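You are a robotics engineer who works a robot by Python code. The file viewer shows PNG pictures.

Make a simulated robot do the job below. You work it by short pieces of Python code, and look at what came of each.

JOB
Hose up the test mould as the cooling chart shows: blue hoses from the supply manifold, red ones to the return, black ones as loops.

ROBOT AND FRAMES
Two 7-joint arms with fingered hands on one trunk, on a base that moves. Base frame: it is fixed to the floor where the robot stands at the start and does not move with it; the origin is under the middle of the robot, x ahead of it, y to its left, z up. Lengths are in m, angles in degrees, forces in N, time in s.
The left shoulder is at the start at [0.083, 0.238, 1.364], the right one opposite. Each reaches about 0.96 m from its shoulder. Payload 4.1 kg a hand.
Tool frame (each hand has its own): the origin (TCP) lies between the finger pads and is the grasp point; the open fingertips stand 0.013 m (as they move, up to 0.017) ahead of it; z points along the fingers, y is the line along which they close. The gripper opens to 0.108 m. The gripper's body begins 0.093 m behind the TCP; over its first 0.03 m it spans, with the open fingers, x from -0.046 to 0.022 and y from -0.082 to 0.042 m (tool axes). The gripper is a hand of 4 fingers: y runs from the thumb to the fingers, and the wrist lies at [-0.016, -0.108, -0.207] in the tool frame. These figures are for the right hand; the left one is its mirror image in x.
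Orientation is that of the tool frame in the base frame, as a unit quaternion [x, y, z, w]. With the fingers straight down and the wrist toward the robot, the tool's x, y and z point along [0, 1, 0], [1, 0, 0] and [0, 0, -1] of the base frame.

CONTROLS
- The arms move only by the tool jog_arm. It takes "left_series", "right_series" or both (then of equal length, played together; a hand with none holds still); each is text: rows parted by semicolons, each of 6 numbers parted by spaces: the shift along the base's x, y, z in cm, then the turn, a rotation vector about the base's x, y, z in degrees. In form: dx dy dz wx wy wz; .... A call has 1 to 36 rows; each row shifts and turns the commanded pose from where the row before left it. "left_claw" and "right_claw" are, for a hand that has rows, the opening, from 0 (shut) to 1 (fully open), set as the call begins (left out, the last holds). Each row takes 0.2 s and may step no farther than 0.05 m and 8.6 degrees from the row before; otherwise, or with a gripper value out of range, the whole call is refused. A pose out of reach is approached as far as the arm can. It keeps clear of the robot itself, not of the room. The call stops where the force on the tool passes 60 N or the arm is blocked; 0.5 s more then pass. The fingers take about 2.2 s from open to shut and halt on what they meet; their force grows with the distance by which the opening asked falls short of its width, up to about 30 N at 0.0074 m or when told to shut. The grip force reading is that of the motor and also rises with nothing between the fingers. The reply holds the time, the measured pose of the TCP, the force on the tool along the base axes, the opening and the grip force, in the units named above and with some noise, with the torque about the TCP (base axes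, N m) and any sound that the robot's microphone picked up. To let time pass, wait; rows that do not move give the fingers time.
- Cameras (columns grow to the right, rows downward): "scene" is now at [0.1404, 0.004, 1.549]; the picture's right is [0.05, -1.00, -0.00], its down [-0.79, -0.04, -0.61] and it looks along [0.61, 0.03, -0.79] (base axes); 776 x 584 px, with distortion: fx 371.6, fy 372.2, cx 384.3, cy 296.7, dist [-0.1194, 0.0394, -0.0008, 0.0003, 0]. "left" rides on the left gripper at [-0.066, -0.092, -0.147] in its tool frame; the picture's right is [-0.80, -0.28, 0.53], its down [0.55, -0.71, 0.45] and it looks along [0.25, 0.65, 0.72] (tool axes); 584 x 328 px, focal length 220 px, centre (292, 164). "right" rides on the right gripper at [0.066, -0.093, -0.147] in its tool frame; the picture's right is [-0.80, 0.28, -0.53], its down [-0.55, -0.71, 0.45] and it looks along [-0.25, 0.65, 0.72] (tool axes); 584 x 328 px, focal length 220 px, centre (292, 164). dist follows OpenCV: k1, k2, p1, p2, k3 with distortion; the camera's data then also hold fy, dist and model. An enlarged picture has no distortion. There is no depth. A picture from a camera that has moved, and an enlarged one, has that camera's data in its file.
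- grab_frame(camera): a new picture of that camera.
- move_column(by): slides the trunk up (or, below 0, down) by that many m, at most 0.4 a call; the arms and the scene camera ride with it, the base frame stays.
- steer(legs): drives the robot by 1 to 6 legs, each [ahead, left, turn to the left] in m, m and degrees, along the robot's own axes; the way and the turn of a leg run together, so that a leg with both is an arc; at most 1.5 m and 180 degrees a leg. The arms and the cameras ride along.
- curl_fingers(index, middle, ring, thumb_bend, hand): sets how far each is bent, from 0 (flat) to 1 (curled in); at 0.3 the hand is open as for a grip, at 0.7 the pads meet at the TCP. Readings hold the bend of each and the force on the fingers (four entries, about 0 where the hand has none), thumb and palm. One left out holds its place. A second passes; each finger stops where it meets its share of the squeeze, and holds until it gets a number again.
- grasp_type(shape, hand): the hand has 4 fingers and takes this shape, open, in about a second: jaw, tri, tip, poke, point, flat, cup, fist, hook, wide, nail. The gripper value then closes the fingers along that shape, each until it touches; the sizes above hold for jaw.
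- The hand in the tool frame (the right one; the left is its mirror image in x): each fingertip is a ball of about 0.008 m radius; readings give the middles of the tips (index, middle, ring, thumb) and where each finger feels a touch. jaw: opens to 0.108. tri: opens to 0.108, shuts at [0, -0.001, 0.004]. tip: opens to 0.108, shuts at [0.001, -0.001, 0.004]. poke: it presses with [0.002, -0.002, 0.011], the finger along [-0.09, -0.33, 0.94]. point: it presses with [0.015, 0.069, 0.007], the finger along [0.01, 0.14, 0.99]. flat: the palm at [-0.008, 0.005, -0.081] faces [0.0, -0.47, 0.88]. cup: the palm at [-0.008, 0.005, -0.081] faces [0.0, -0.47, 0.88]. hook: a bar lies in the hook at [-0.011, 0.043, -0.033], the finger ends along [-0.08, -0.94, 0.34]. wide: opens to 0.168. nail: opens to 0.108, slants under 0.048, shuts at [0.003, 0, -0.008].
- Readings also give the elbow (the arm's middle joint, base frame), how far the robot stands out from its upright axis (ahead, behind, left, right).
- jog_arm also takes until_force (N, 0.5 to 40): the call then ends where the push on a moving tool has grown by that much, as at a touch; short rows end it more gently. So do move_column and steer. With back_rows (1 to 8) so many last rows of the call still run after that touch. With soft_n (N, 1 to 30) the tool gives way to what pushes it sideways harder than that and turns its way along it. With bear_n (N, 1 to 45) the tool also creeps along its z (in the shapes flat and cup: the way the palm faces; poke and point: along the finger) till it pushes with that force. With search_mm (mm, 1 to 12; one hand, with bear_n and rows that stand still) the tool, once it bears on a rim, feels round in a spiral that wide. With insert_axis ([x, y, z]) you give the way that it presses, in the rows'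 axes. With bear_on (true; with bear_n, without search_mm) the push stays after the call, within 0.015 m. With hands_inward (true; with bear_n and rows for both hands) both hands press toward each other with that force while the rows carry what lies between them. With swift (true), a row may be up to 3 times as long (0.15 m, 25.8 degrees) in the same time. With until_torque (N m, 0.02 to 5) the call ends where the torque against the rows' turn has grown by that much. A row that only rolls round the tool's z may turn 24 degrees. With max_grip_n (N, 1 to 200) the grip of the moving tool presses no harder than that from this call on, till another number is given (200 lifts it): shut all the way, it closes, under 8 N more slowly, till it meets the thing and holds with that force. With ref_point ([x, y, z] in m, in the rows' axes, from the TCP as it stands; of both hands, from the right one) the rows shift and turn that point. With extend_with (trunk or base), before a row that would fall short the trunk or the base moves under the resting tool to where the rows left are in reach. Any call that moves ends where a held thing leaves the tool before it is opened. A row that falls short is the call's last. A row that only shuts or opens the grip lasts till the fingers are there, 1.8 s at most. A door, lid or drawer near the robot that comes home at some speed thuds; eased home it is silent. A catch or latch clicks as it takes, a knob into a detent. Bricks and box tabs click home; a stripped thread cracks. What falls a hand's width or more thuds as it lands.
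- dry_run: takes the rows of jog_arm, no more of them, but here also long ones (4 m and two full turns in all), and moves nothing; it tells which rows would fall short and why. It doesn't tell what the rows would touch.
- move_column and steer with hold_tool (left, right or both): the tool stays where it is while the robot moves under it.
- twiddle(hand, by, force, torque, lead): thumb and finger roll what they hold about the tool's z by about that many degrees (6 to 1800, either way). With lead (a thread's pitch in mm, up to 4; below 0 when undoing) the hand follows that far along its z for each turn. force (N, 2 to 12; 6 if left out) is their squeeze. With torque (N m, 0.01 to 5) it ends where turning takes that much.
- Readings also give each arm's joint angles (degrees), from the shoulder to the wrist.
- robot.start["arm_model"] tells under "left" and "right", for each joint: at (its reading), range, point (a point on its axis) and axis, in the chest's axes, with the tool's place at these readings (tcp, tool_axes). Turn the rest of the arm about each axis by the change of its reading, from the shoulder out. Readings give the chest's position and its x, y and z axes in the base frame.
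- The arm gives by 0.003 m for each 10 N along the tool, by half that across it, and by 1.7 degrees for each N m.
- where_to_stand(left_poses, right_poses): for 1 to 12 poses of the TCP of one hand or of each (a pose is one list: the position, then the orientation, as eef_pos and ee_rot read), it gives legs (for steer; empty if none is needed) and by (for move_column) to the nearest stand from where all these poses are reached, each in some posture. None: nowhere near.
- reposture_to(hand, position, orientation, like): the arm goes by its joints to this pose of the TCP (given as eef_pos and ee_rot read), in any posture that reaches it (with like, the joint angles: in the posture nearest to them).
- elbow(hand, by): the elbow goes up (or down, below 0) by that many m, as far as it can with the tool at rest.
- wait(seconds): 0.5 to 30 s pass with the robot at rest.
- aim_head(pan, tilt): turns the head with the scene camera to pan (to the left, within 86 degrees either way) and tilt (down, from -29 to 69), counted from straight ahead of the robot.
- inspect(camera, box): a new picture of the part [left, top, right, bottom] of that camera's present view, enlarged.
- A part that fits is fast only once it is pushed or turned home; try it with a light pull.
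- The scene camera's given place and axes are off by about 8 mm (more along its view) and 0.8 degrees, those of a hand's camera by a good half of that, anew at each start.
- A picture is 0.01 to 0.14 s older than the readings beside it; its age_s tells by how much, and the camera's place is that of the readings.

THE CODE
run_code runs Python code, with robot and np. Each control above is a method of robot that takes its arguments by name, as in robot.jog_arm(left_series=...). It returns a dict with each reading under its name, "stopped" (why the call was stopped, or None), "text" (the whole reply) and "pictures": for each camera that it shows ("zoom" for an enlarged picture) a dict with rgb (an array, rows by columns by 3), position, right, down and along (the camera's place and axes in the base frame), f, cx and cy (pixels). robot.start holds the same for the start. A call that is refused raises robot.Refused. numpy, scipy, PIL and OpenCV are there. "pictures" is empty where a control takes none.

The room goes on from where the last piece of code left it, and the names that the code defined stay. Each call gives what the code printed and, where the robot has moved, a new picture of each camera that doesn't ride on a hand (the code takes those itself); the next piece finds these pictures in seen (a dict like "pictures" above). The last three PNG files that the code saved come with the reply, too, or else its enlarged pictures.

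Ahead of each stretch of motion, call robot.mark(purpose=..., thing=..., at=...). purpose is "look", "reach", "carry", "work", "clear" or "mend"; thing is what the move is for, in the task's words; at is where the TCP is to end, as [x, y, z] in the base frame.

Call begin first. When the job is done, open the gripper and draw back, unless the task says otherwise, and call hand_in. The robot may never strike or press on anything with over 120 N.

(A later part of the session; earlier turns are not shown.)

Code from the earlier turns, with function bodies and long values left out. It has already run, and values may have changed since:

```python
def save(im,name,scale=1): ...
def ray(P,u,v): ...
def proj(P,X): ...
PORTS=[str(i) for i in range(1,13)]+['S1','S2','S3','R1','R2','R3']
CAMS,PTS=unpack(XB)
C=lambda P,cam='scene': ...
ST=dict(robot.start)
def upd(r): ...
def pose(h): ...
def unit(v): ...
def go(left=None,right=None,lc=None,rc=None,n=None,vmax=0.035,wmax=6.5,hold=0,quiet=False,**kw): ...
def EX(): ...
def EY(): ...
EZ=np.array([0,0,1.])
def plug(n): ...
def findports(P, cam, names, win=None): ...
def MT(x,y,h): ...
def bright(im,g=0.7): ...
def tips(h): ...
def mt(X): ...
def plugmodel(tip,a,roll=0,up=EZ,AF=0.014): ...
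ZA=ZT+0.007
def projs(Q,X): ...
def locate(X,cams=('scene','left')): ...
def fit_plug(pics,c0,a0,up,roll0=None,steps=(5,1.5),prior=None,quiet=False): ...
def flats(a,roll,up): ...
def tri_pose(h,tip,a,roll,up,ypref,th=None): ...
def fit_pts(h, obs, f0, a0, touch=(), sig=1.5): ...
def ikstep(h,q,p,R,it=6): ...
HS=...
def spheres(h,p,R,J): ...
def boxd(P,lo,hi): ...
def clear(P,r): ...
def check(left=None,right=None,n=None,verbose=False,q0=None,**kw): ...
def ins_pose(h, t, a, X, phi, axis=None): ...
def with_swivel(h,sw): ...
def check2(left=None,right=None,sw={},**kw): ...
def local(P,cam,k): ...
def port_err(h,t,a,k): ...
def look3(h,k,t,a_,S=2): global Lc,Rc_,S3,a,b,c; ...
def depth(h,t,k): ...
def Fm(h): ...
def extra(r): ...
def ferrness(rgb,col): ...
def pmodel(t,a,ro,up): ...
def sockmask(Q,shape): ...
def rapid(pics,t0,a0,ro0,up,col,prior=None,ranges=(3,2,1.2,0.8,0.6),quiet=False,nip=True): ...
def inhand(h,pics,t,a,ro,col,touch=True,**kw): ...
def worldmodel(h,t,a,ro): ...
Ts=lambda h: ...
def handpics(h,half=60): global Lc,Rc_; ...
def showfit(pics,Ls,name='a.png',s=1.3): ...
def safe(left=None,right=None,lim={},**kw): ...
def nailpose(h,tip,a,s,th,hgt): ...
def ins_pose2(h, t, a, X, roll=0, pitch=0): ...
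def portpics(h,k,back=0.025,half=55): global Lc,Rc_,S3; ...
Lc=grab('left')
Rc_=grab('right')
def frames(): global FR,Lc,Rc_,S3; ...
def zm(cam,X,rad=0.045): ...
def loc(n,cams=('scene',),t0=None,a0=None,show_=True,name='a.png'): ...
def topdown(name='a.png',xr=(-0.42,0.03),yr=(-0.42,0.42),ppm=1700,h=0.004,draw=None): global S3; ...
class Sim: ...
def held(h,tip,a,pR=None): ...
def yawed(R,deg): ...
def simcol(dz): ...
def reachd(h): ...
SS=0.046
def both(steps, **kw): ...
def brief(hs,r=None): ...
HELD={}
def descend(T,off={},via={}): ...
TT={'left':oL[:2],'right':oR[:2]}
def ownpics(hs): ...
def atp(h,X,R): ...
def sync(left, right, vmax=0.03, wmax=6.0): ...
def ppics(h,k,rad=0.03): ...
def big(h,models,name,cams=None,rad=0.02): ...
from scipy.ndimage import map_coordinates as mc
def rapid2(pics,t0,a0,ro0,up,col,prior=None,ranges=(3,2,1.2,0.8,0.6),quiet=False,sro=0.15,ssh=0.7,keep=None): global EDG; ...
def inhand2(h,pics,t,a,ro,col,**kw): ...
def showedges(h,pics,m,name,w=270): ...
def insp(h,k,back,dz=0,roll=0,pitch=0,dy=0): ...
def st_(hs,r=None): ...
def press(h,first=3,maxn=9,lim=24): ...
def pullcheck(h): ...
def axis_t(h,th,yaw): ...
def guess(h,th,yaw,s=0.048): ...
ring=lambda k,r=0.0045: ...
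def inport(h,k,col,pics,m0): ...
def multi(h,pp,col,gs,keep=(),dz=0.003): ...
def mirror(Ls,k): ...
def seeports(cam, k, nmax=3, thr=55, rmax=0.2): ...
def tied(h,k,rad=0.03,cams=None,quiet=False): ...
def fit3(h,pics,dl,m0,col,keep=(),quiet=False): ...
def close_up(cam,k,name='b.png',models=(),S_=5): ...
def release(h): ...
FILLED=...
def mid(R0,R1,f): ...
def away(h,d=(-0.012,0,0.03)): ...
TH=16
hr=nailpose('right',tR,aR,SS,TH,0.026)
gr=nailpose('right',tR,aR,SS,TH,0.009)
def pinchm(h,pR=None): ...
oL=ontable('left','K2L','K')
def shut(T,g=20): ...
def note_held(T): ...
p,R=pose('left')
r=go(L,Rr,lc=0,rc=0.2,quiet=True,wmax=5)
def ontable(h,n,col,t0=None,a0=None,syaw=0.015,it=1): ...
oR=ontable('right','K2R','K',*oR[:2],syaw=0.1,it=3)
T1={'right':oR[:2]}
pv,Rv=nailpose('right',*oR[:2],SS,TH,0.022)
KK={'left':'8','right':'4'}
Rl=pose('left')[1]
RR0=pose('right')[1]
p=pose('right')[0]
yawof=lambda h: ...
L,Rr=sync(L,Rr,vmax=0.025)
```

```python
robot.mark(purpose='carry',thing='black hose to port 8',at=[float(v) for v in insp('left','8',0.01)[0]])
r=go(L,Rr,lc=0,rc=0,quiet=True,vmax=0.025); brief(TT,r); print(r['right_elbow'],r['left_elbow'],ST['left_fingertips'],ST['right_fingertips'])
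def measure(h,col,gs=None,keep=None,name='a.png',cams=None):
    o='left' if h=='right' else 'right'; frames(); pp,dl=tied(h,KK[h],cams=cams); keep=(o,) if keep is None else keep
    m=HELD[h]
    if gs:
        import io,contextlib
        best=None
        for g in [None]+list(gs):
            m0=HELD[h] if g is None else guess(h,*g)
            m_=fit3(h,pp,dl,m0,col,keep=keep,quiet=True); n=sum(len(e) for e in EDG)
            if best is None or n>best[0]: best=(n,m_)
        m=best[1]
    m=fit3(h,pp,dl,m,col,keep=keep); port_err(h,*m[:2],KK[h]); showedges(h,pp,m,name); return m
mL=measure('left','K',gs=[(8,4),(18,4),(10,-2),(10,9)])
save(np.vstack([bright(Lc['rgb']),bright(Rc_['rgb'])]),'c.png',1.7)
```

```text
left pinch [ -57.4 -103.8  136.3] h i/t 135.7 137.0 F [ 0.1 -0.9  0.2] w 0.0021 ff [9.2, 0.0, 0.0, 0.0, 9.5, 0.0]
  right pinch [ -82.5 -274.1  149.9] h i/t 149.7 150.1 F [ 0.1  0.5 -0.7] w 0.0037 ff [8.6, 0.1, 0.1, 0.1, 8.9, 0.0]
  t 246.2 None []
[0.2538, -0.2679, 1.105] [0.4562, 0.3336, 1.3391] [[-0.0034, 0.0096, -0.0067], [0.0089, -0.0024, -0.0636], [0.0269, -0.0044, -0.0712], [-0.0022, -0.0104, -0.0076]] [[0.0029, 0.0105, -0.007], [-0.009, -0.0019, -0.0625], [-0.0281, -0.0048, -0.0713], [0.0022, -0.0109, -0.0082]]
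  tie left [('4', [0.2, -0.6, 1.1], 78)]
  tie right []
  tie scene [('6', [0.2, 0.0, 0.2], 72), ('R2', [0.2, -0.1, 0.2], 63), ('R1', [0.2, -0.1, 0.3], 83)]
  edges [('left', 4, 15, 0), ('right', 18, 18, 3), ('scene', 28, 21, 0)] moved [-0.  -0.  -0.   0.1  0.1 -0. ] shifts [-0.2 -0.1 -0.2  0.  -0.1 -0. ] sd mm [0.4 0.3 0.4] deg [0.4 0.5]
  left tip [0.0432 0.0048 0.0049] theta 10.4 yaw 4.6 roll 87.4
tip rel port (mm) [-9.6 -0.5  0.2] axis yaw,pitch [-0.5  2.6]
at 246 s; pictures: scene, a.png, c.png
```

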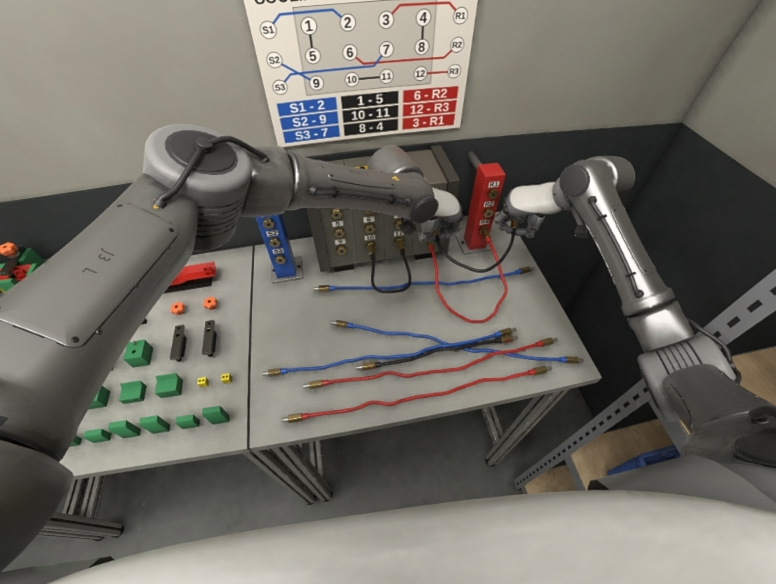

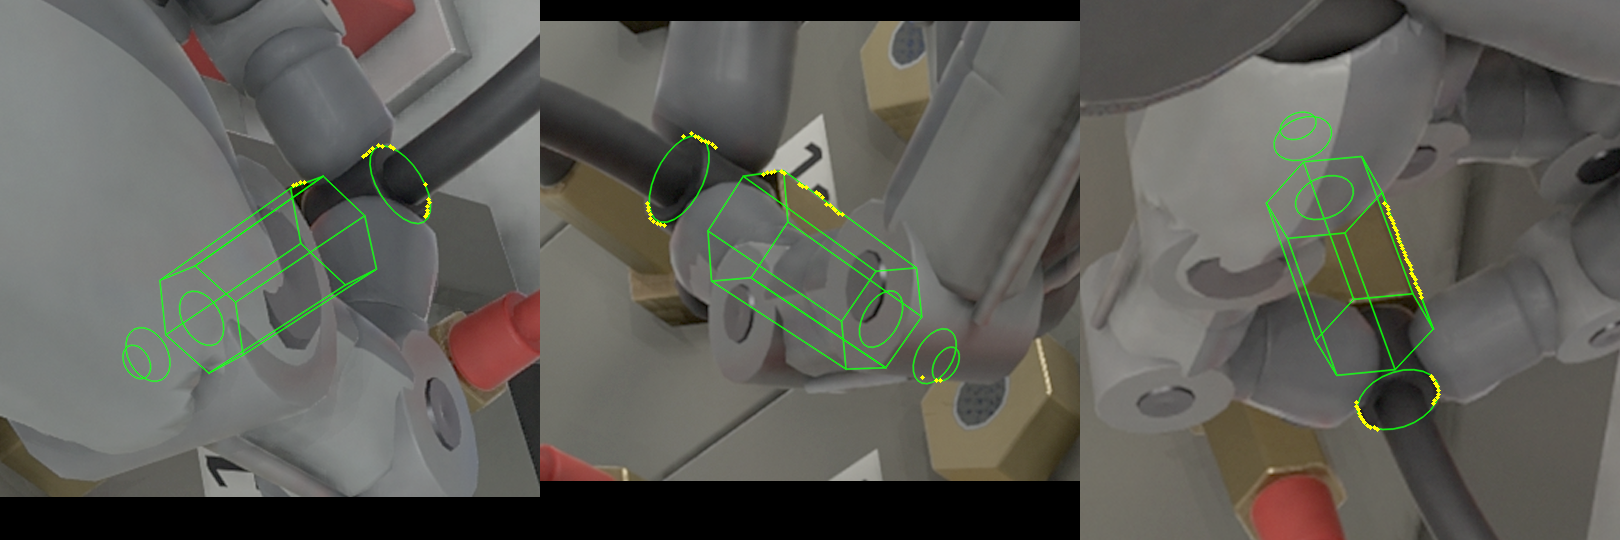

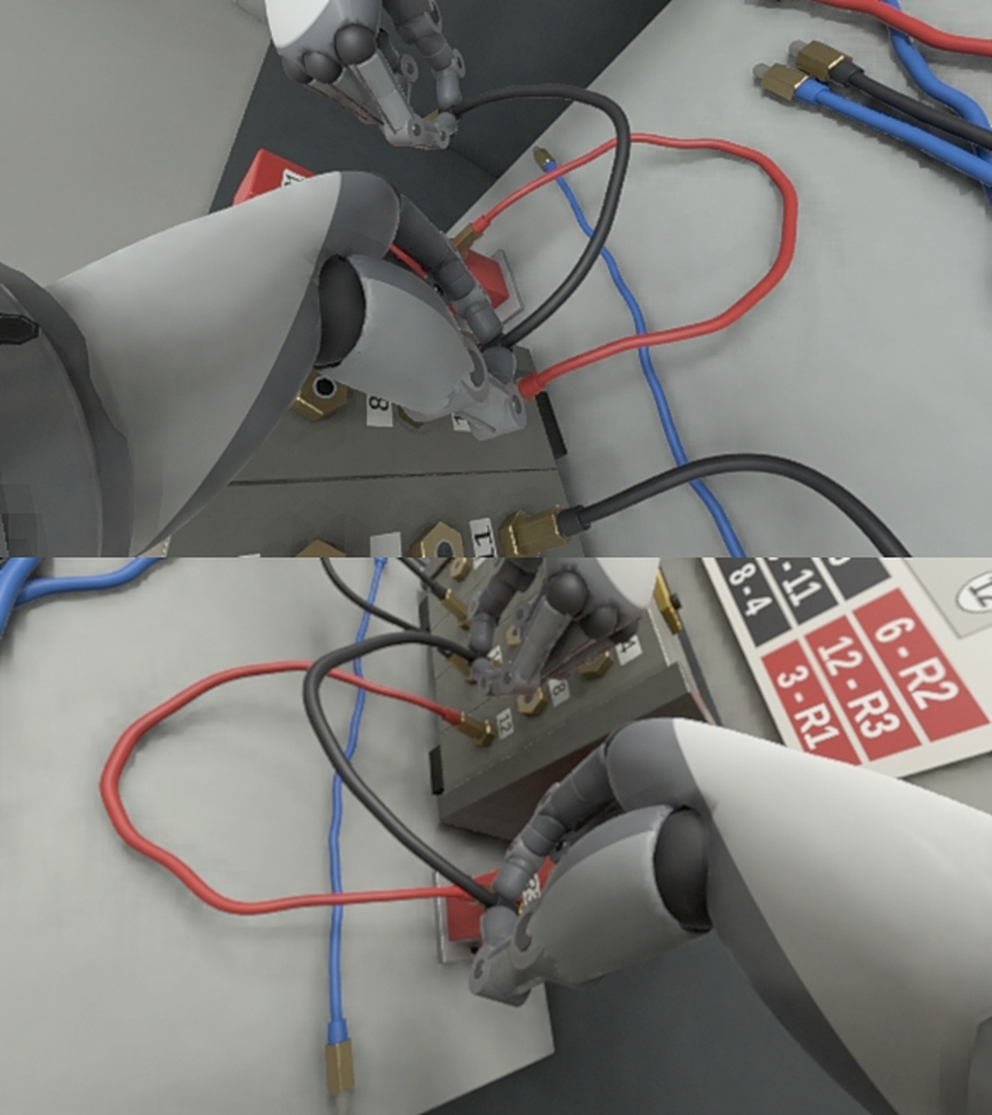

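```python
HELD['left']=mL
def seeports(cam,k,nmax=3,thr=38,rmax=0.2):
    out=[]; Q=C(FR[cam],cam); H,W=FR[cam]['rgb'].shape[:2]
    for n in sorted([n for n in PORTS if n not in FILLED],key=lambda n:np.linalg.norm(PTS[n]-PTS[k])):
        if np.linalg.norm(PTS[n]-PTS[k])>rmax or (PTS[n]-Q['position'])@Q['along']<0.03: continue
        c=proj(Q,PTS[n])
        if not(8<c[0]<W-8 and 8<c[1]<H-8): continue
        z=zm(cam,PTS[n],0.025); Z=C(z,cam); ppm=Z['f']/((PTS[n]-Z['position'])@Z['along'])/1000
        o=findports(z,cam,[n],win=3.5*ppm).get(n)
        if o is None or o[2]<thr: continue
        an=np.array([PTS[n]+0.0085*(np.cos(t)*EY()+np.sin(t)*EZ) for t in np.linspace(0,2*np.pi,24,endpoint=False)]); uv=projs(Z,an)+o[1]
        rgb=np.stack([mc(z['rgb'][...,c_].astype(float),[uv[:,1],uv[:,0]],order=1,mode='nearest') for c_ in range(3)],1)
        if np.mean((rgb[:,0]-rgb[:,2])/(rgb.sum(1)+9)*3>0.2)<0.8: continue   # the brass face must show all round
        org,d=ray(Z,*o[0]); v=PTS[n]-org; e=v-d*(v@d)
        if np.linalg.norm(e)<0.005: out.append((n,e,d,o[2]))
        if len(out)>=nmax: break
    return out
mL=measure('left','K'); HELD['left']=mL
robot.mark(purpose='work',thing='black hose plug into port 8',at=[float(v) for v in insp('left','8',-0.014)[0]])
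def aim(hs,back=3.0):
    S={}
    for h in hs:
        d=depth(h,HELD[h][0],KK[h]); v=np.array([-back-d[0],-d[1],-d[2]]); S[h]=[tuple(v*[0.4,0.6,0.6]),tuple(v*[0.4,0.4,0.4]),tuple(v*[0.2,0,0])]
    r=both(S,**{h+'_claw':0 for h in hs}); st_(hs,r)
aim(['left']); mL=measure('left','K'); close_up('right','8')
```

```text
tie left []
  tie right []
  tie scene [('6', [0.2, 0.0, 0.2], 72), ('R2', [0.2, -0.1, 0.2], 63), ('R1', [0.2, -0.1, 0.3], 83)]
  edges [('left', 4, 17, 0), ('right', 18, 19, 6), ('scene', 28, 20, 0)] moved [-0.1  0.3 -0.3  0.1 -0.2 -0. ] shifts [ 0.4  0.2  0.   0.   0.3 -0.4] sd mm [0.4 0.3 0.4] deg [0.4 0.5]
  left tip [0.0431 0.0045 0.005 ] theta 10.2 yaw 4.7 roll 87.2
tip rel port (mm) [-9.6 -0.2  0.1] axis yaw,pitch [-0.6  2.8]
  left tip [-3.7 -0.6  0.4] F [-0.3 -0.6  0.4] T [0.04, -0.01, -0.05] w 0.0021 ff [9.3, 0.0, 0.1, 0.0, 9.5, 0.0]
  t 247.0  []
  tie left []
  tie right []
  tie scene [('6', [0.2, -0.0, 0.2], 70), ('R2', [0.1, -0.1, 0.2], 63), ('R1', [0.2, -0.1, 0.3], 83)]
  edges [('left', 3, 14, 0), ('right', 24, 19, 4), ('scene', 26, 22, 0)] moved [0.7 0.2 0.2 0.1 0.2 0. ] shifts [-0.6  0.1 -0.4 -0.   0.   0.2] sd mm [0.4 0.3 0.4] deg [0.4 0.5]
  left tip [0.0438 0.0045 0.0052] theta 10.5 yaw 4.8 roll 87.5
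tip rel port (mm) [-3.  -0.5  0.4] axis yaw,pitch [-0.8  2.3]
at 247 s; pictures: scene, a.png, b.png
```

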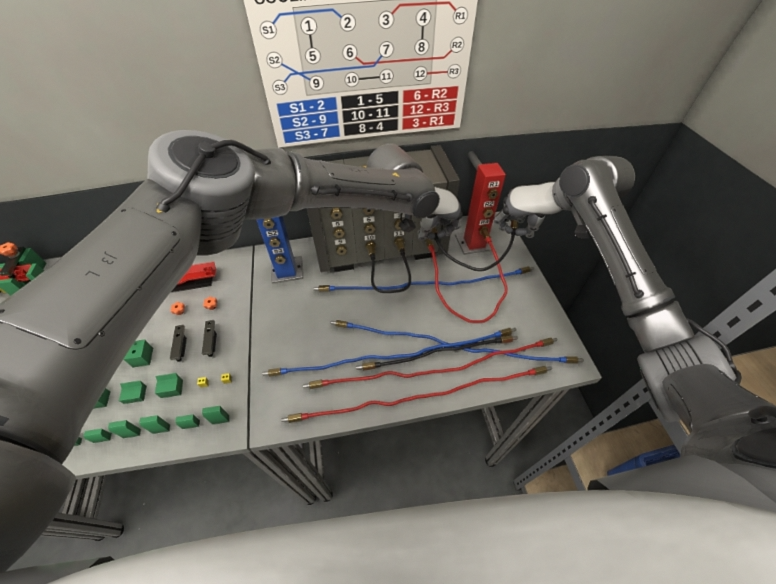

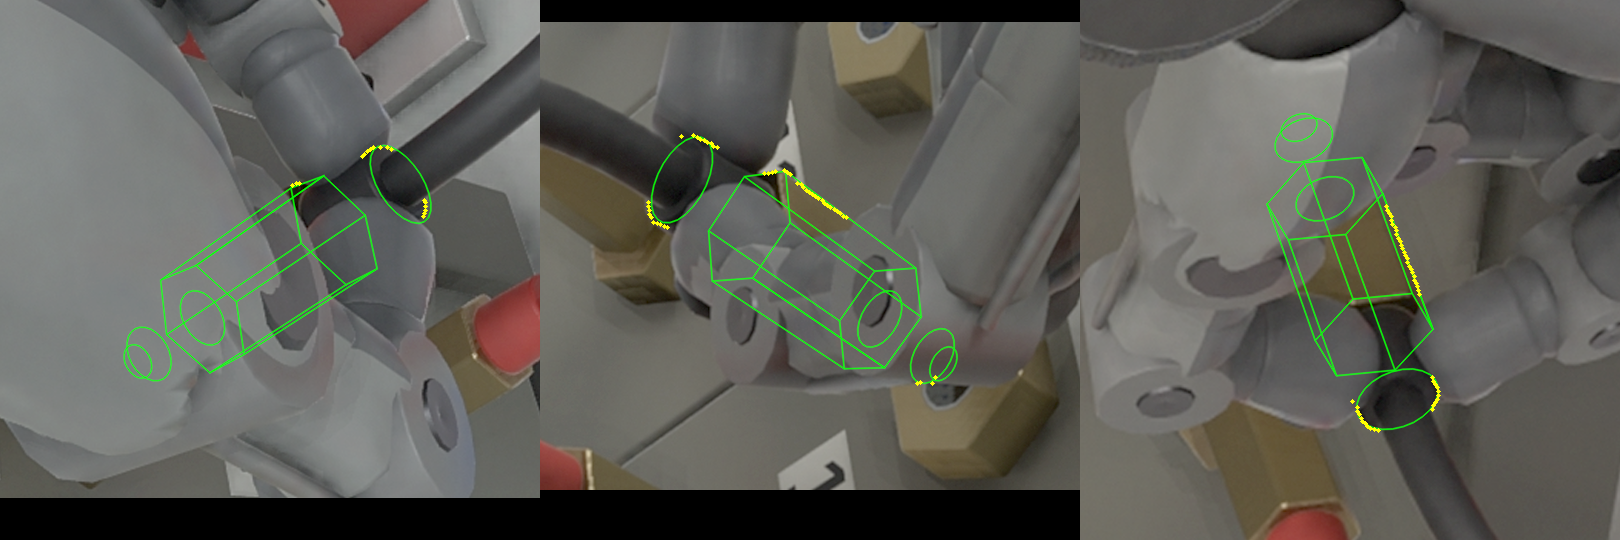

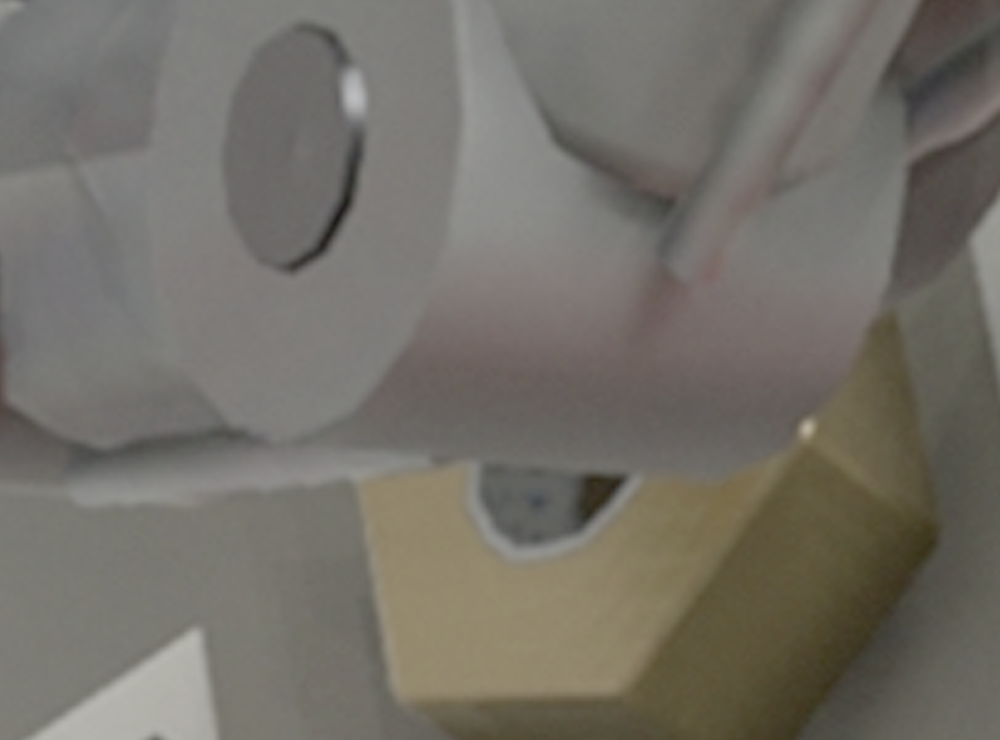

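```python
HELD['left']=mL
def skew(h):
    T=np.array(ST[h+'_fingertips']); return abs(T[0,0]-T[3,0])*1000
def feed(hs,to=7.5):
    S={}
    for h in hs:
        d=depth(h,HELD[h][0],KK[h]); A=pose(h)[1].apply(HELD[h][1]); dx=(to-d[0]); lv=np.array([A@EY(),A[2]])*44*0.6
        S[h]=[(dx*0.12,-d[1],-d[2]),(dx*0.2,0,0),(dx*0.22,0,0),(dx*0.23,lv[0]*0.4,lv[1]*0.4),(dx*0.23,lv[0]*0.6,lv[1]*0.6)]
    r=both(S,**{h+'_claw':0 for h in hs},until_force=5); st_(hs,r); print('  skew',[round(skew(h),1) for h in hs])
    return {h:(depth(h,HELD[h][0],KK[h])[0]>4.5 and skew(h)<3.2 and abs(Fm(h)[0])<7) for h in hs}
def home(hs,lim=25):
    hs=list(hs); sn={h:False for h in hs}
    S={h:[(max(9.5-depth(h,HELD[h][0],KK[h])[0],1)/2,0,0)]*2+[(2,0,0)] for h in hs}
    r=both(S,**{h+'_claw':0 for h in hs},max_grip_n=40); st_(hs,r); n=r['text'].count('snap')
    for i in range(7):
        if n>=len(hs) or max(-Fm(h)[0] for h in hs)>lim: break
        r=both({h:[(2.5,0,0)] for h in hs},**{h+'_claw':0 for h in hs}); st_(hs,r); n+=r['text'].count('snap')
    return n
ok=feed(['left'])
if ok['left']:
    if home(['left']): print('holds',pullcheck('left'))
mL=measure('left','K'); close_up('right','8')
```

```text
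left tip [ 5.6 -1.4  0.4] F [-4.5  1.7 -0.3] T [0.02, -0.01, 0.08] w 0.0022 ff [11.2, 0.0, 0.1, 0.0, 15.3, 0.1]
  t 248.5  []
  skew [np.float64(1.2)]
  left tip [ 9.9 -1.9  1.1] F [-9.   2.4 -0.7] T [0.01, 0.02, 0.07] w 0.0015 ff [26.6, 0.0, 0.1, 0.0, 32.8, 0.0]
  t 249.6  []
  left tip [10.1 -2.  -0.2] F [-12.3   1.   -1. ] T [0.02, 0.02, 0.1] w 0.0015 ff [27.4, 0.0, 0.0, 0.0, 33.1, 0.0]
  t 250.3  []
  left tip [11.3 -2.8  0.2] F [-14.9   2.9  -1.2] T [-0.05, -0.01, 0.12] w 0.0016 ff [26.5, 0.0, 0.0, 0.1, 38.5, 0.0]
  t 251.0  []
  left tip [14.8 -3.2 -0.6] F [-13.3   1.7  -0.3] T [-0.02, 0.01, 0.1] w 0.0017 ff [26.7, 0.0, 0.1, 0.0, 37.3, 0.1]
  t 251.7  ['heard: snap']
  left tip [15.2 -0.9  1.6] F [ 3.7 -1.  -1.8] T [-0.02, 0.02, 0.04] w 0.0016 ff [22.4, 0.0, 0.0, 0.1, 22.8, 0.0]
  t 252.8  []
  left tip [13.7 -0.3  1.2] F [ 7.8 -1.  -1.1] T [0.0, 0.12, -0.05] w 0.0003 ff [27.6, 0.0, 0.0, 0.1, 26.8, 0.0]
  t 253.5  []
holds True
  tie left [('7', [0.0, -0.0, 0.0], 63), ('R2', [-0.3, -0.1, -0.2], 105)]
  tie right []
  tie scene [('6', [0.2, 0.0, 0.2], 68), ('R2', [0.1, -0.1, 0.2], 64), ('2', [0.1, 0.2, 0.2], 77)]
  edges [('left', 2, 14, 0), ('right', 27, 18, 7), ('scene', 21, 15, 0)] moved [ 1.9  0.1 -1.4  0.9  0.3 -0.1] shifts [-0.1  0.1  0.   0.1  0.   0.1] sd mm [0.4 0.3 0.4] deg [0.5 0.6]
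  left tip [0.0452 0.0057 0.0074] theta 11.1 yaw 6.4 roll 87.1
tip rel port (mm) [15.6 -1.3 -0.6] axis yaw,pitch [-2.2  1.9]
at 254 s; pictures: scene, a.png, b.png
```

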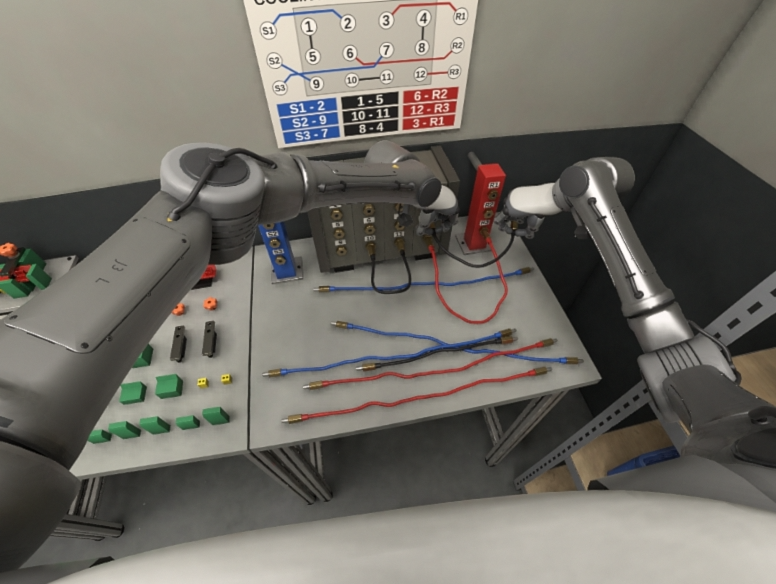

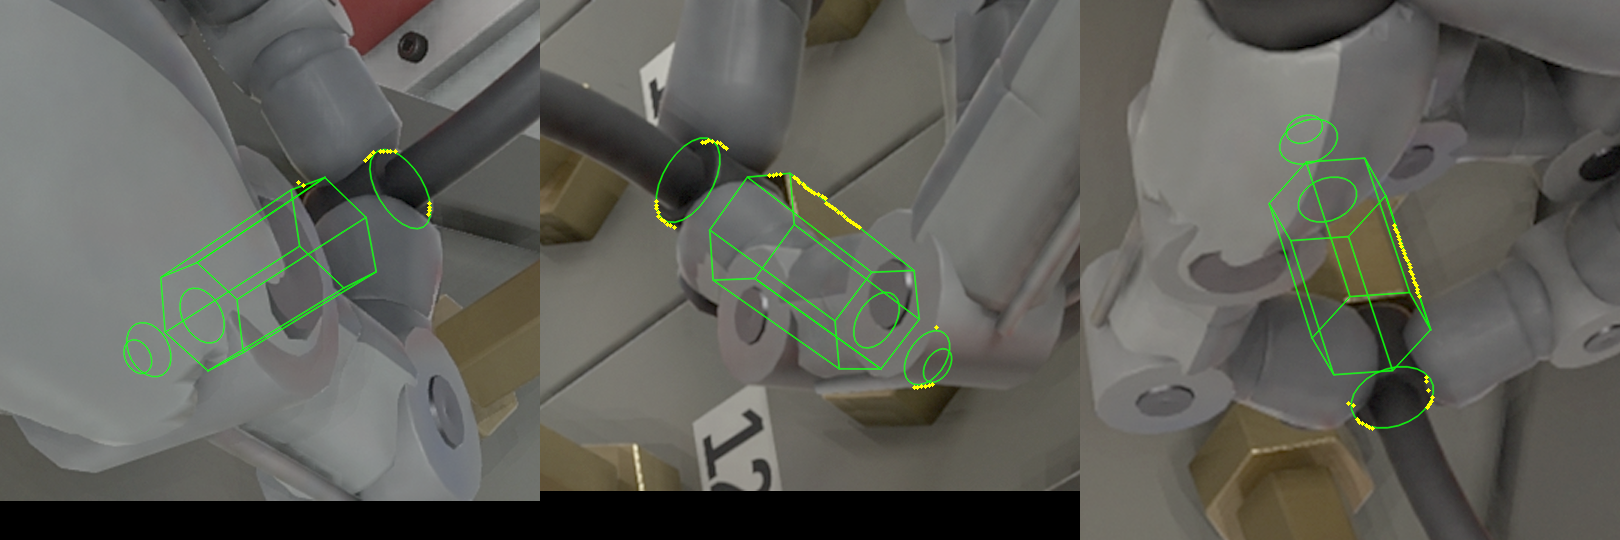

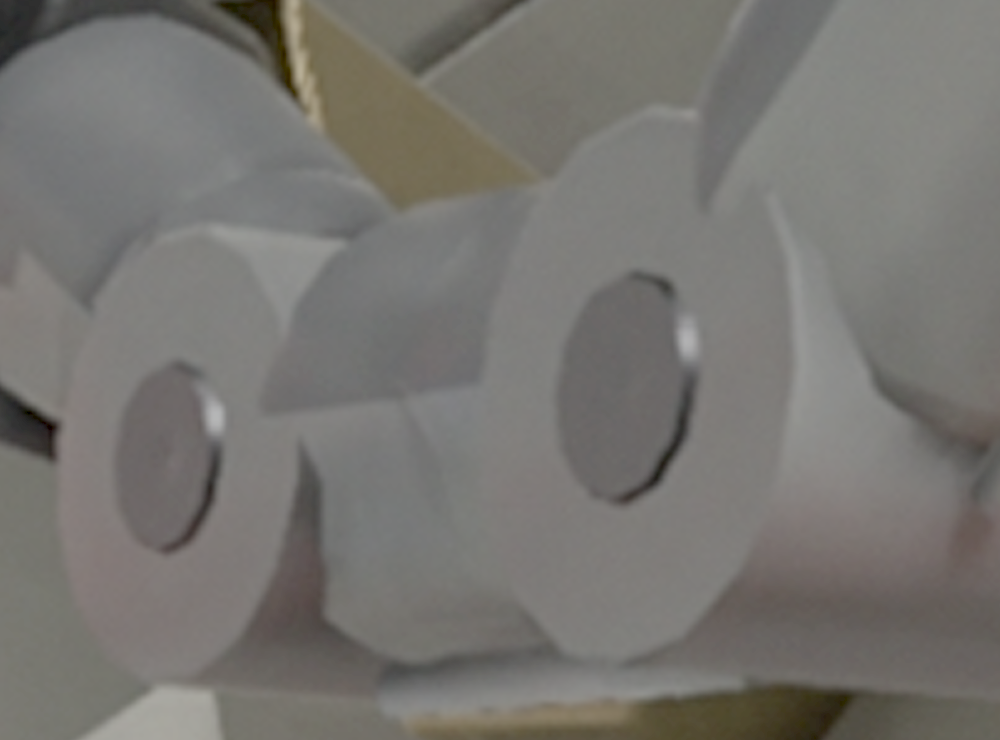

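```python
release('left'); FILLED|={'8'}
def campos(h,p,R): return p+R.apply([0.066 if h=='right' else -0.066,-0.093,-0.147])
def sight(c,targets,poses):
    out=[]
    for X in targets:
        d=unit(X-c); Lx=np.linalg.norm(X-c); m=9
        for h,(p,R) in poses.items():
            P=p+R.apply(HS[:18,:3]*([1,1,1] if h=='right' else [-1,1,1])); s=np.clip((P-c)@d,0,Lx); m=min(m,(np.linalg.norm(P-c-np.outer(s,d),axis=1)-HS[:18,3]).min())
        out.append(round(m*1000))
    return out
HELD['right']=guess('right',13,4); pr_=insp('right','4',0.012)
Rv=pose('left')[1]
for X in [(-0.06,0.06,0.175),(-0.06,0.09,0.175),(-0.06,0.12,0.17),(-0.07,0.12,0.15)]:
  for yw in (0,10):
    pv=atp('left',MT(*X),yawed(Rv,yw)); print(X,yw,sight(campos('left',*pv),[PTS['4'],PTS['4']-EX()*0.012,PTS['4']-EX()*0.026],{'left':pv,'right':pr_}))
L=[away('left',(-0.012,0,0.025)),atp('left',MT(-0.07,0.0,0.18),Rv),atp('left',MT(-0.065,0.10,0.17),Rv),atp('left',MT(-0.065,0.12,0.165),Rv),atp('left',MT(-0.065,0.12,0.165),Rv)]
R0=pose('right')[1]
Rr=[pose('right'),atp('right',MT(-0.085,-0.235,0.175),mid(R0,pr_[1],0.3)),(*insp('right','4',0.028,0.003,dy=-0.025),),(*insp('right','4',0.016),0.015),(*pr_,0.004)]
L,Rr=sync(L,Rr,vmax=0.03); safe(L,Rr,lim={'mould':-2})
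```

```text
left tip [13.2 -0.8  1.2] F [ 0.3 -0.3 -0.2] T [0.01, -0.02, 0.02] w 0.0231 ff [0.1, 0.0, 0.0, 0.0, 0.0, 0.0]
  t 254.6  []
(-0.06, 0.06, 0.175) 0 [-10, -9, -3]
(-0.06, 0.06, 0.175) 10 [0, 5, 3]
(-0.06, 0.09, 0.175) 0 [-8, -3, 2]
(-0.06, 0.09, 0.175) 10 [8, 11, 6]
(-0.06, 0.12, 0.17) 0 [0, 4, 9]
(-0.06, 0.12, 0.17) 10 [16, 14, 10]
(-0.07, 0.12, 0.15) 0 [1, 4, 9]
(-0.07, 0.12, 0.15) 10 [14, 16, 9]
16 rows; near: {'l mould': (4, 0, 9), 'r mould': (30, 15, 8), 'r manif': (38, 3, 8), 'r shelf': (25, 5, 22)} ik err {'left': np.float64(0.1), 'right': np.float64(0.2)} joint margin {'left': (28, np.int64(2)), 'right': (26, np.int64(6))} TCP gap max 0.274
   left end q [  93.   38. -113.   95.   91.  -13.  -11.] elbow [0.452 0.524 1.426]
   right end q [ 41.  32. -16.  90.  70. -88. -58.] elbow [ 0.346 -0.209  1.143]
at 255 s; pictures: scene
```

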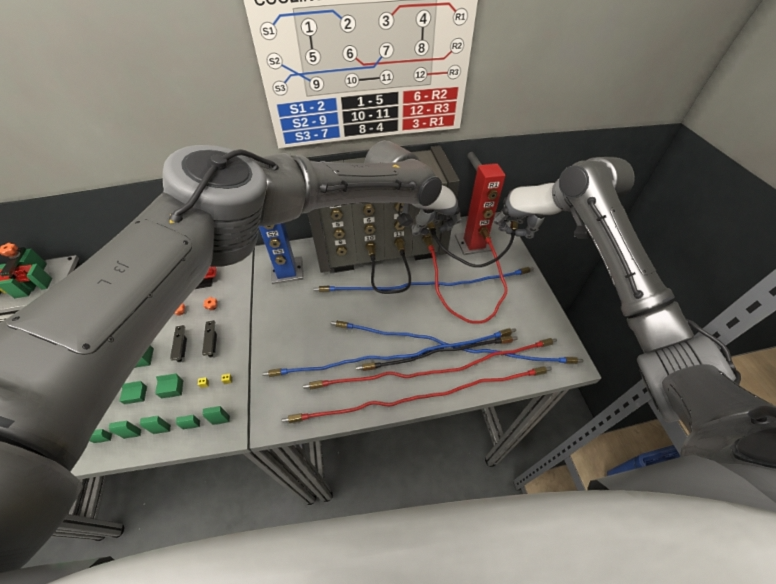

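```python
r=upd(robot.elbow(hand='left',by=-0.14)); print(r['left_elbow'],reachd('left'),r['left_joint angles'],Fm('left'),extra(r))
Rv2=yawed(Rv,10)
L=[away('left',(-0.012,0,0.025)),atp('left',MT(-0.07,0.0,0.18),Rv),atp('left',MT(-0.068,0.10,0.17),Rv2),atp('left',MT(-0.068,0.12,0.16),Rv2),atp('left',MT(-0.068,0.12,0.16),Rv2)]
Rr=[pose('right'),atp('right',MT(-0.085,-0.235,0.175),mid(R0,pr_[1],0.3)),(*insp('right','4',0.028,0.003,dy=-0.025),),(*insp('right','4',0.016),0.015),(*pr_,0.004)]
L,Rr=sync(L,Rr,vmax=0.03); safe(L,Rr,lim={'mould':-2})
robot.mark(purpose='carry',thing='black hose, other plug to port 4',at=[float(v) for v in pr_[0]])
r=go(L,Rr,lc=0.2,rc=0,max_grip_n=20,quiet=True,vmax=0.03); brief(TT,r); print(r['right_elbow'],r['left_elbow'],ST['right_fingertips'])
mR=measure('right','K',gs=[(5,4),(20,4),(28,4),(13,-3),(13,11),(22,12),(22,-3)]); close_up('left','4'); save(np.vstack([bright(Lc['rgb']),bright(Rc_['rgb'])]),'c.png',1.7)
```

```text
[0.3901, 0.2847, 1.195] (0.741, 28) [63.3, -10.0, -32.3, 46.4, 44.6, -61.1, -42.5] [-0.3088 -0.1861  0.1   ] ['left hand out of reach, approached as far as the arm can: row 1']
16 rows; near: {'l mould': (5, 0, 9), 'r mould': (30, 15, 8), 'r manif': (38, 3, 8), 'r shelf': (24, 5, 22)} ik err {'left': np.float64(0.2), 'right': np.float64(0.2)} joint margin {'left': (13, np.int64(2)), 'right': (26, np.int64(6))} TCP gap max 0.274
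   left end q [ 40.  10. -25.  93.  39. -83. -33.] elbow [0.342 0.447 1.088]
   right end q [ 41.  31. -16.  90.  70. -88. -58.] elbow [ 0.347 -0.209  1.143]
  left pinch [-65.8 119.2 159.6] h i/t 158.9 160.4 F [-0.1 -1.   0.1] w 0.0221 ff [0.0, 0.0, 0.1, 0.0, 0.0, 0.1]
  right pinch [ -57.9 -104.7  191.7] h i/t 191.0 192.3 F [-0.8  0.7 -0.3] w 0.0036 ff [9.7, 0.1, 0.0, 0.0, 9.4, 0.0]
  t 260.4 None []
[0.3414, -0.2057, 1.1429] [0.3656, 0.5225, 1.1348] [[0.0029, 0.0105, -0.007], [-0.009, -0.0019, -0.0625], [-0.027, -0.005, -0.0709], [0.0017, -0.0109, -0.0082]]
  tie right []
  tie left [('4', [0.3, 0.1, 0.1], 77), ('7', [0.2, -0.1, 0.5], 73)]
  tie scene [('3', [0.1, 0.1, 0.1], 82), ('7', [0.2, 0.0, 0.2], 70), ('2', [0.1, 0.3, 0.1], 84)]
  edges [('right', 2, 2, 0), ('left', 81, 19, 47), ('scene', 64, 8, 0)] moved [-0.2  0.1  0.   0.1  0.1  0. ] shifts [ 0.1 -0.2 -0.1  0.3  0.3  0.3] sd mm [0.5 0.4 0.4] deg [0.4 0.3]
  right tip [-0.0408  0.0052  0.0056] theta 12.8 yaw 4.7 roll 97.5
tip rel port (mm) [-12.7   2.3  -1.1] axis yaw,pitch [0.4 0.4]
at 260 s; pictures: scene, a.png, b.png, c.png
```

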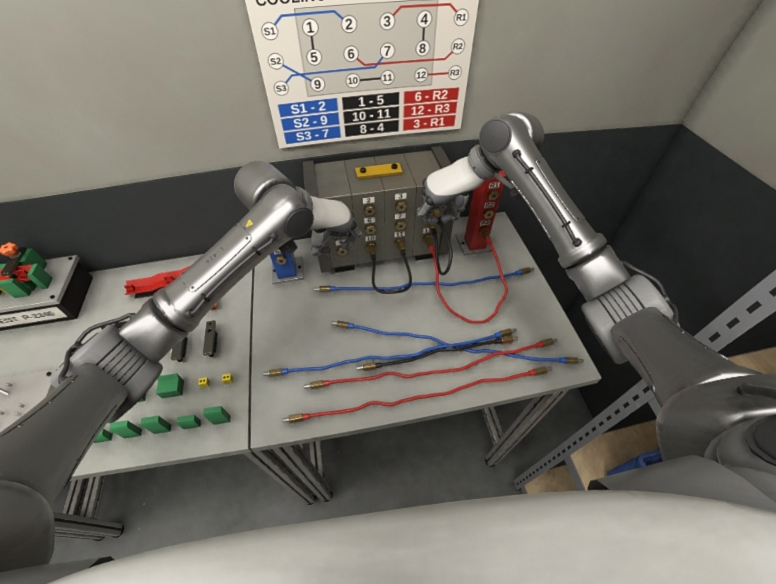

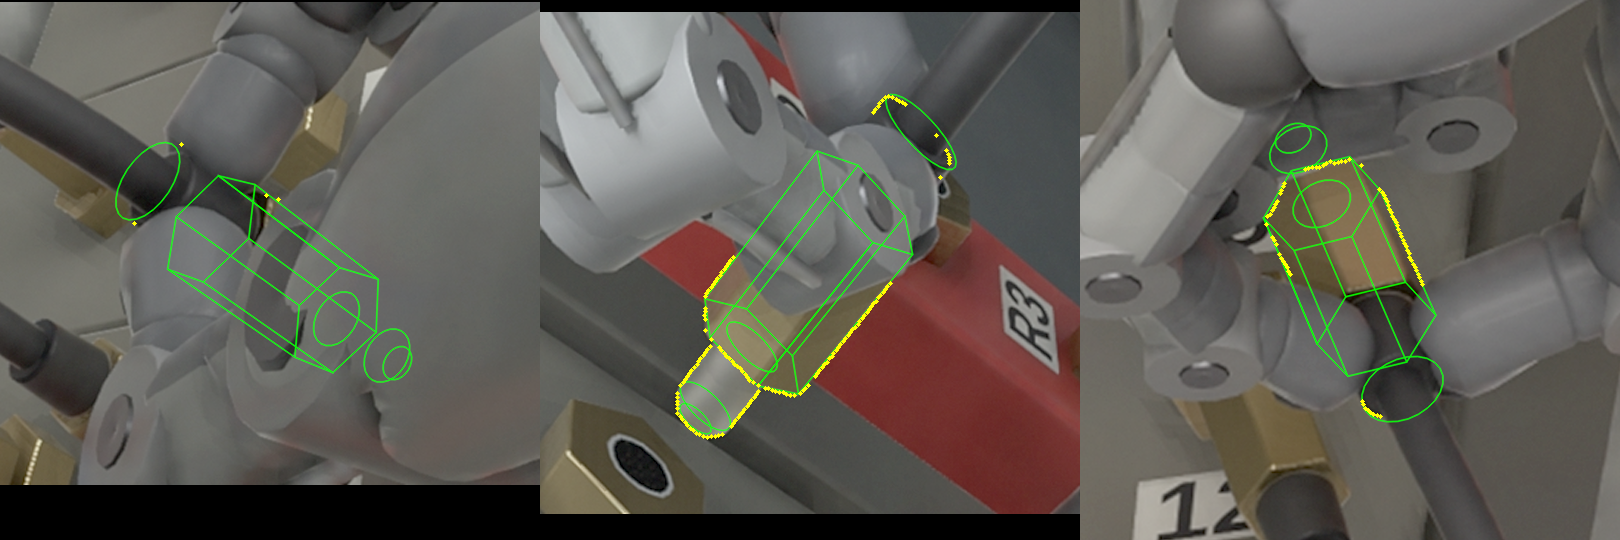

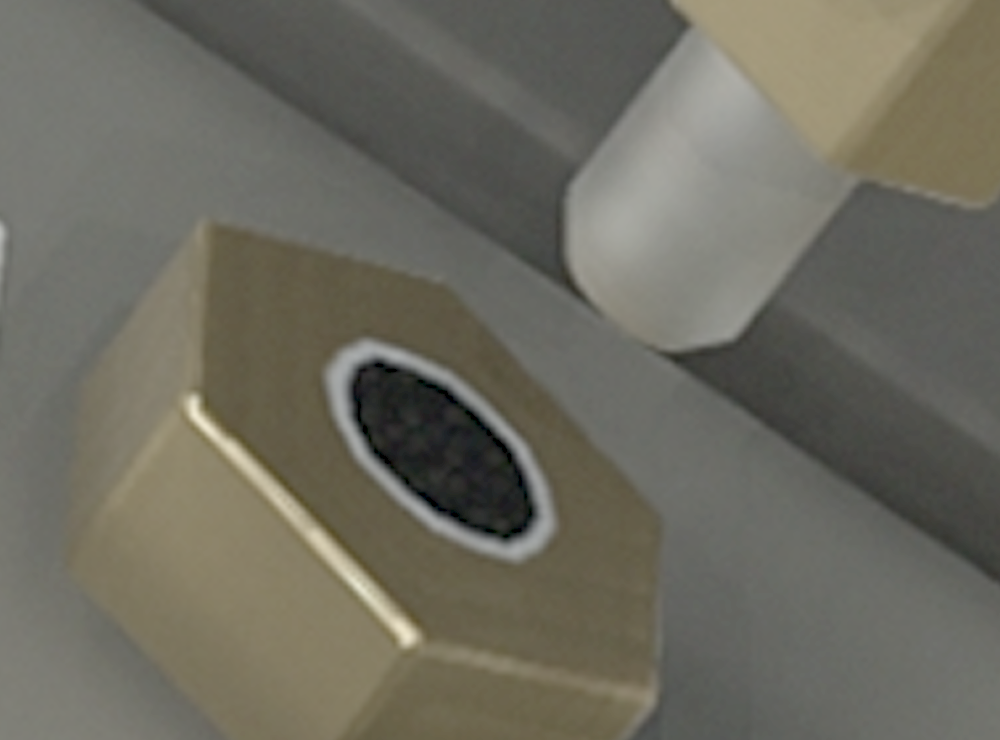

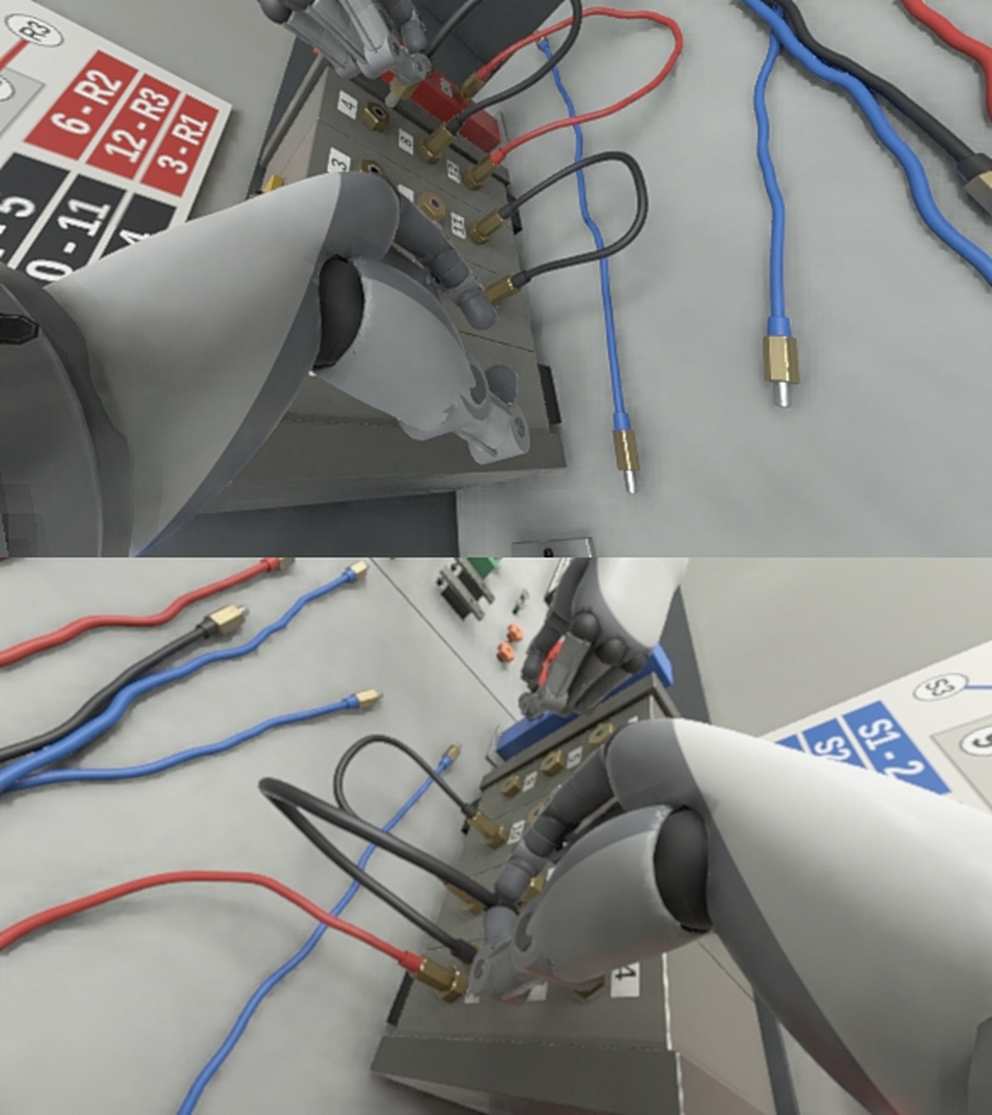

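```python
HELD['right']=mR
robot.mark(purpose='work',thing='black hose plug into port 4',at=[float(v) for v in insp('right','4',-0.014)[0]])
aim(['right']); mR=measure('right','K'); close_up('left','4'); HELD['right']=mR
d=depth('right',mR[0],'4')
if np.hypot(d[1],d[2])<2:
    ok=feed(['right'])
    if ok['right']:
        if home(['right']): print('holds',pullcheck('right'))
    mR=measure('right','K',name='c.png',keep=())
```

```text
right tip [-5.5  1.4 -0.9] F [ 0.2 -0.4  1.3] T [0.0, 0.02, 0.0] w 0.0036 ff [9.7, 0.0, 0.0, 0.0, 9.3, 0.0]
  t 261.3  []
  tie right [('6', [-0.4, 0.1, -0.2], 48)]
  tie left [('4', [0.2, 0.1, 0.0], 49), ('7', [0.2, -0.1, 0.5], 78)]
  tie scene [('3', [0.1, 0.1, 0.2], 82), ('7', [0.1, -0.1, 0.2], 70), ('2', [0.1, 0.2, 0.1], 83)]
  edges [('right', 4, 12, 0), ('left', 74, 22, 42), ('scene', 68, 11, 0)] moved [ 2.8 -1.3  1.3 -0.1 -0.3 -0.1] shifts [ 0.5  0.4  0.2 -0.  -0.1  0.3] sd mm [0.4 0.3 0.3] deg [0.4 0.2]
  right tip [-0.0438  0.0039  0.0053] theta 13.3 yaw 4.5 roll 97.2
tip rel port (mm) [-2.8 -0.1  0.1] axis yaw,pitch [ 0.1 -0.3]
  right tip [5.3 0.1 1.5] F [-0.6 -0.9 -1.3] T [0.01, 0.03, 0.0] w 0.0036 ff [14.4, 0.0, 0.0, 0.1, 15.5, 0.0]
  t 263.0 stopped in row 5 (right hand): the force []
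  skew [np.float64(1.1)]
  right tip [ 9.9 -0.7  1.2] F [-5.8 -1.1 -0.3] T [-0.01, 0.0, -0.02] w 0.0025 ff [27.0, 0.1, 0.0, 0.0, 29.4, 0.0]
  t 264.1  []
  right tip [10.7 -1.2 -0. ] F [-11.4  -1.2  -0.7] T [-0.03, 0.01, -0.04] w 0.0026 ff [27.3, 0.0, 0.0, 0.0, 30.8, 0.0]
  t 264.8  []
  right tip [12.5 -0.1  0.3] F [-16.   -1.8  -2. ] T [-0.02, -0.01, -0.04] w 0.0026 ff [27.1, 0.0, 0.0, 0.0, 33.9, 0.0]
  t 265.5  []
  right tip [14.7 -0.8  1.2] F [-13.3  -0.7  -1.8] T [-0.05, 0.04, -0.07] w 0.0026 ff [27.7, 0.1, 0.0, 0.0, 34.7, 0.0]
  t 266.2  ['heard: snap']
  right tip [14.5 -0.2  0.5] F [ 7.1  0.3 -2. ] T [0.01, 0.02, 0.03] w 0.0017 ff [19.3, 0.1, 0.1, 0.0, 19.2, 0.1]
  t 267.3  []
holds True
  tie right [('7', [-1.1, 0.9, -0.1], 63), ('2', [-1.0, 0.4, -0.3], 55), ('6', [-0.9, 0.6, 0.0], 50)]
  tie left [('7', [-0.7, -0.0, -0.8], 73)]
  tie scene [('3', [0.2, 0.2, 0.1], 79), ('7', [0.2, 0.0, 0.2], 71), ('2', [0.1, 0.3, 0.1], 83)]
  edges [('right', 0, 11, 0), ('left', 74, 4, 0), ('scene', 30, 11, 0)] moved [ 0.7  0.6 -0.6  2.6  1.3  0.8] shifts [-0.3  0.  -0.6  0.4  0.2  0.3] sd mm [0.4 0.4 0.4] deg [0.6 0.6]
  right tip [-0.0443  0.0076  0.0045] theta 11.1 yaw 9.0 roll 102.0
tip rel port (mm) [15.1  3.5  1.5] axis yaw,pitch [4.6 2.1]
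at 267 s; pictures: scene, a.png, b.png, c.png
```

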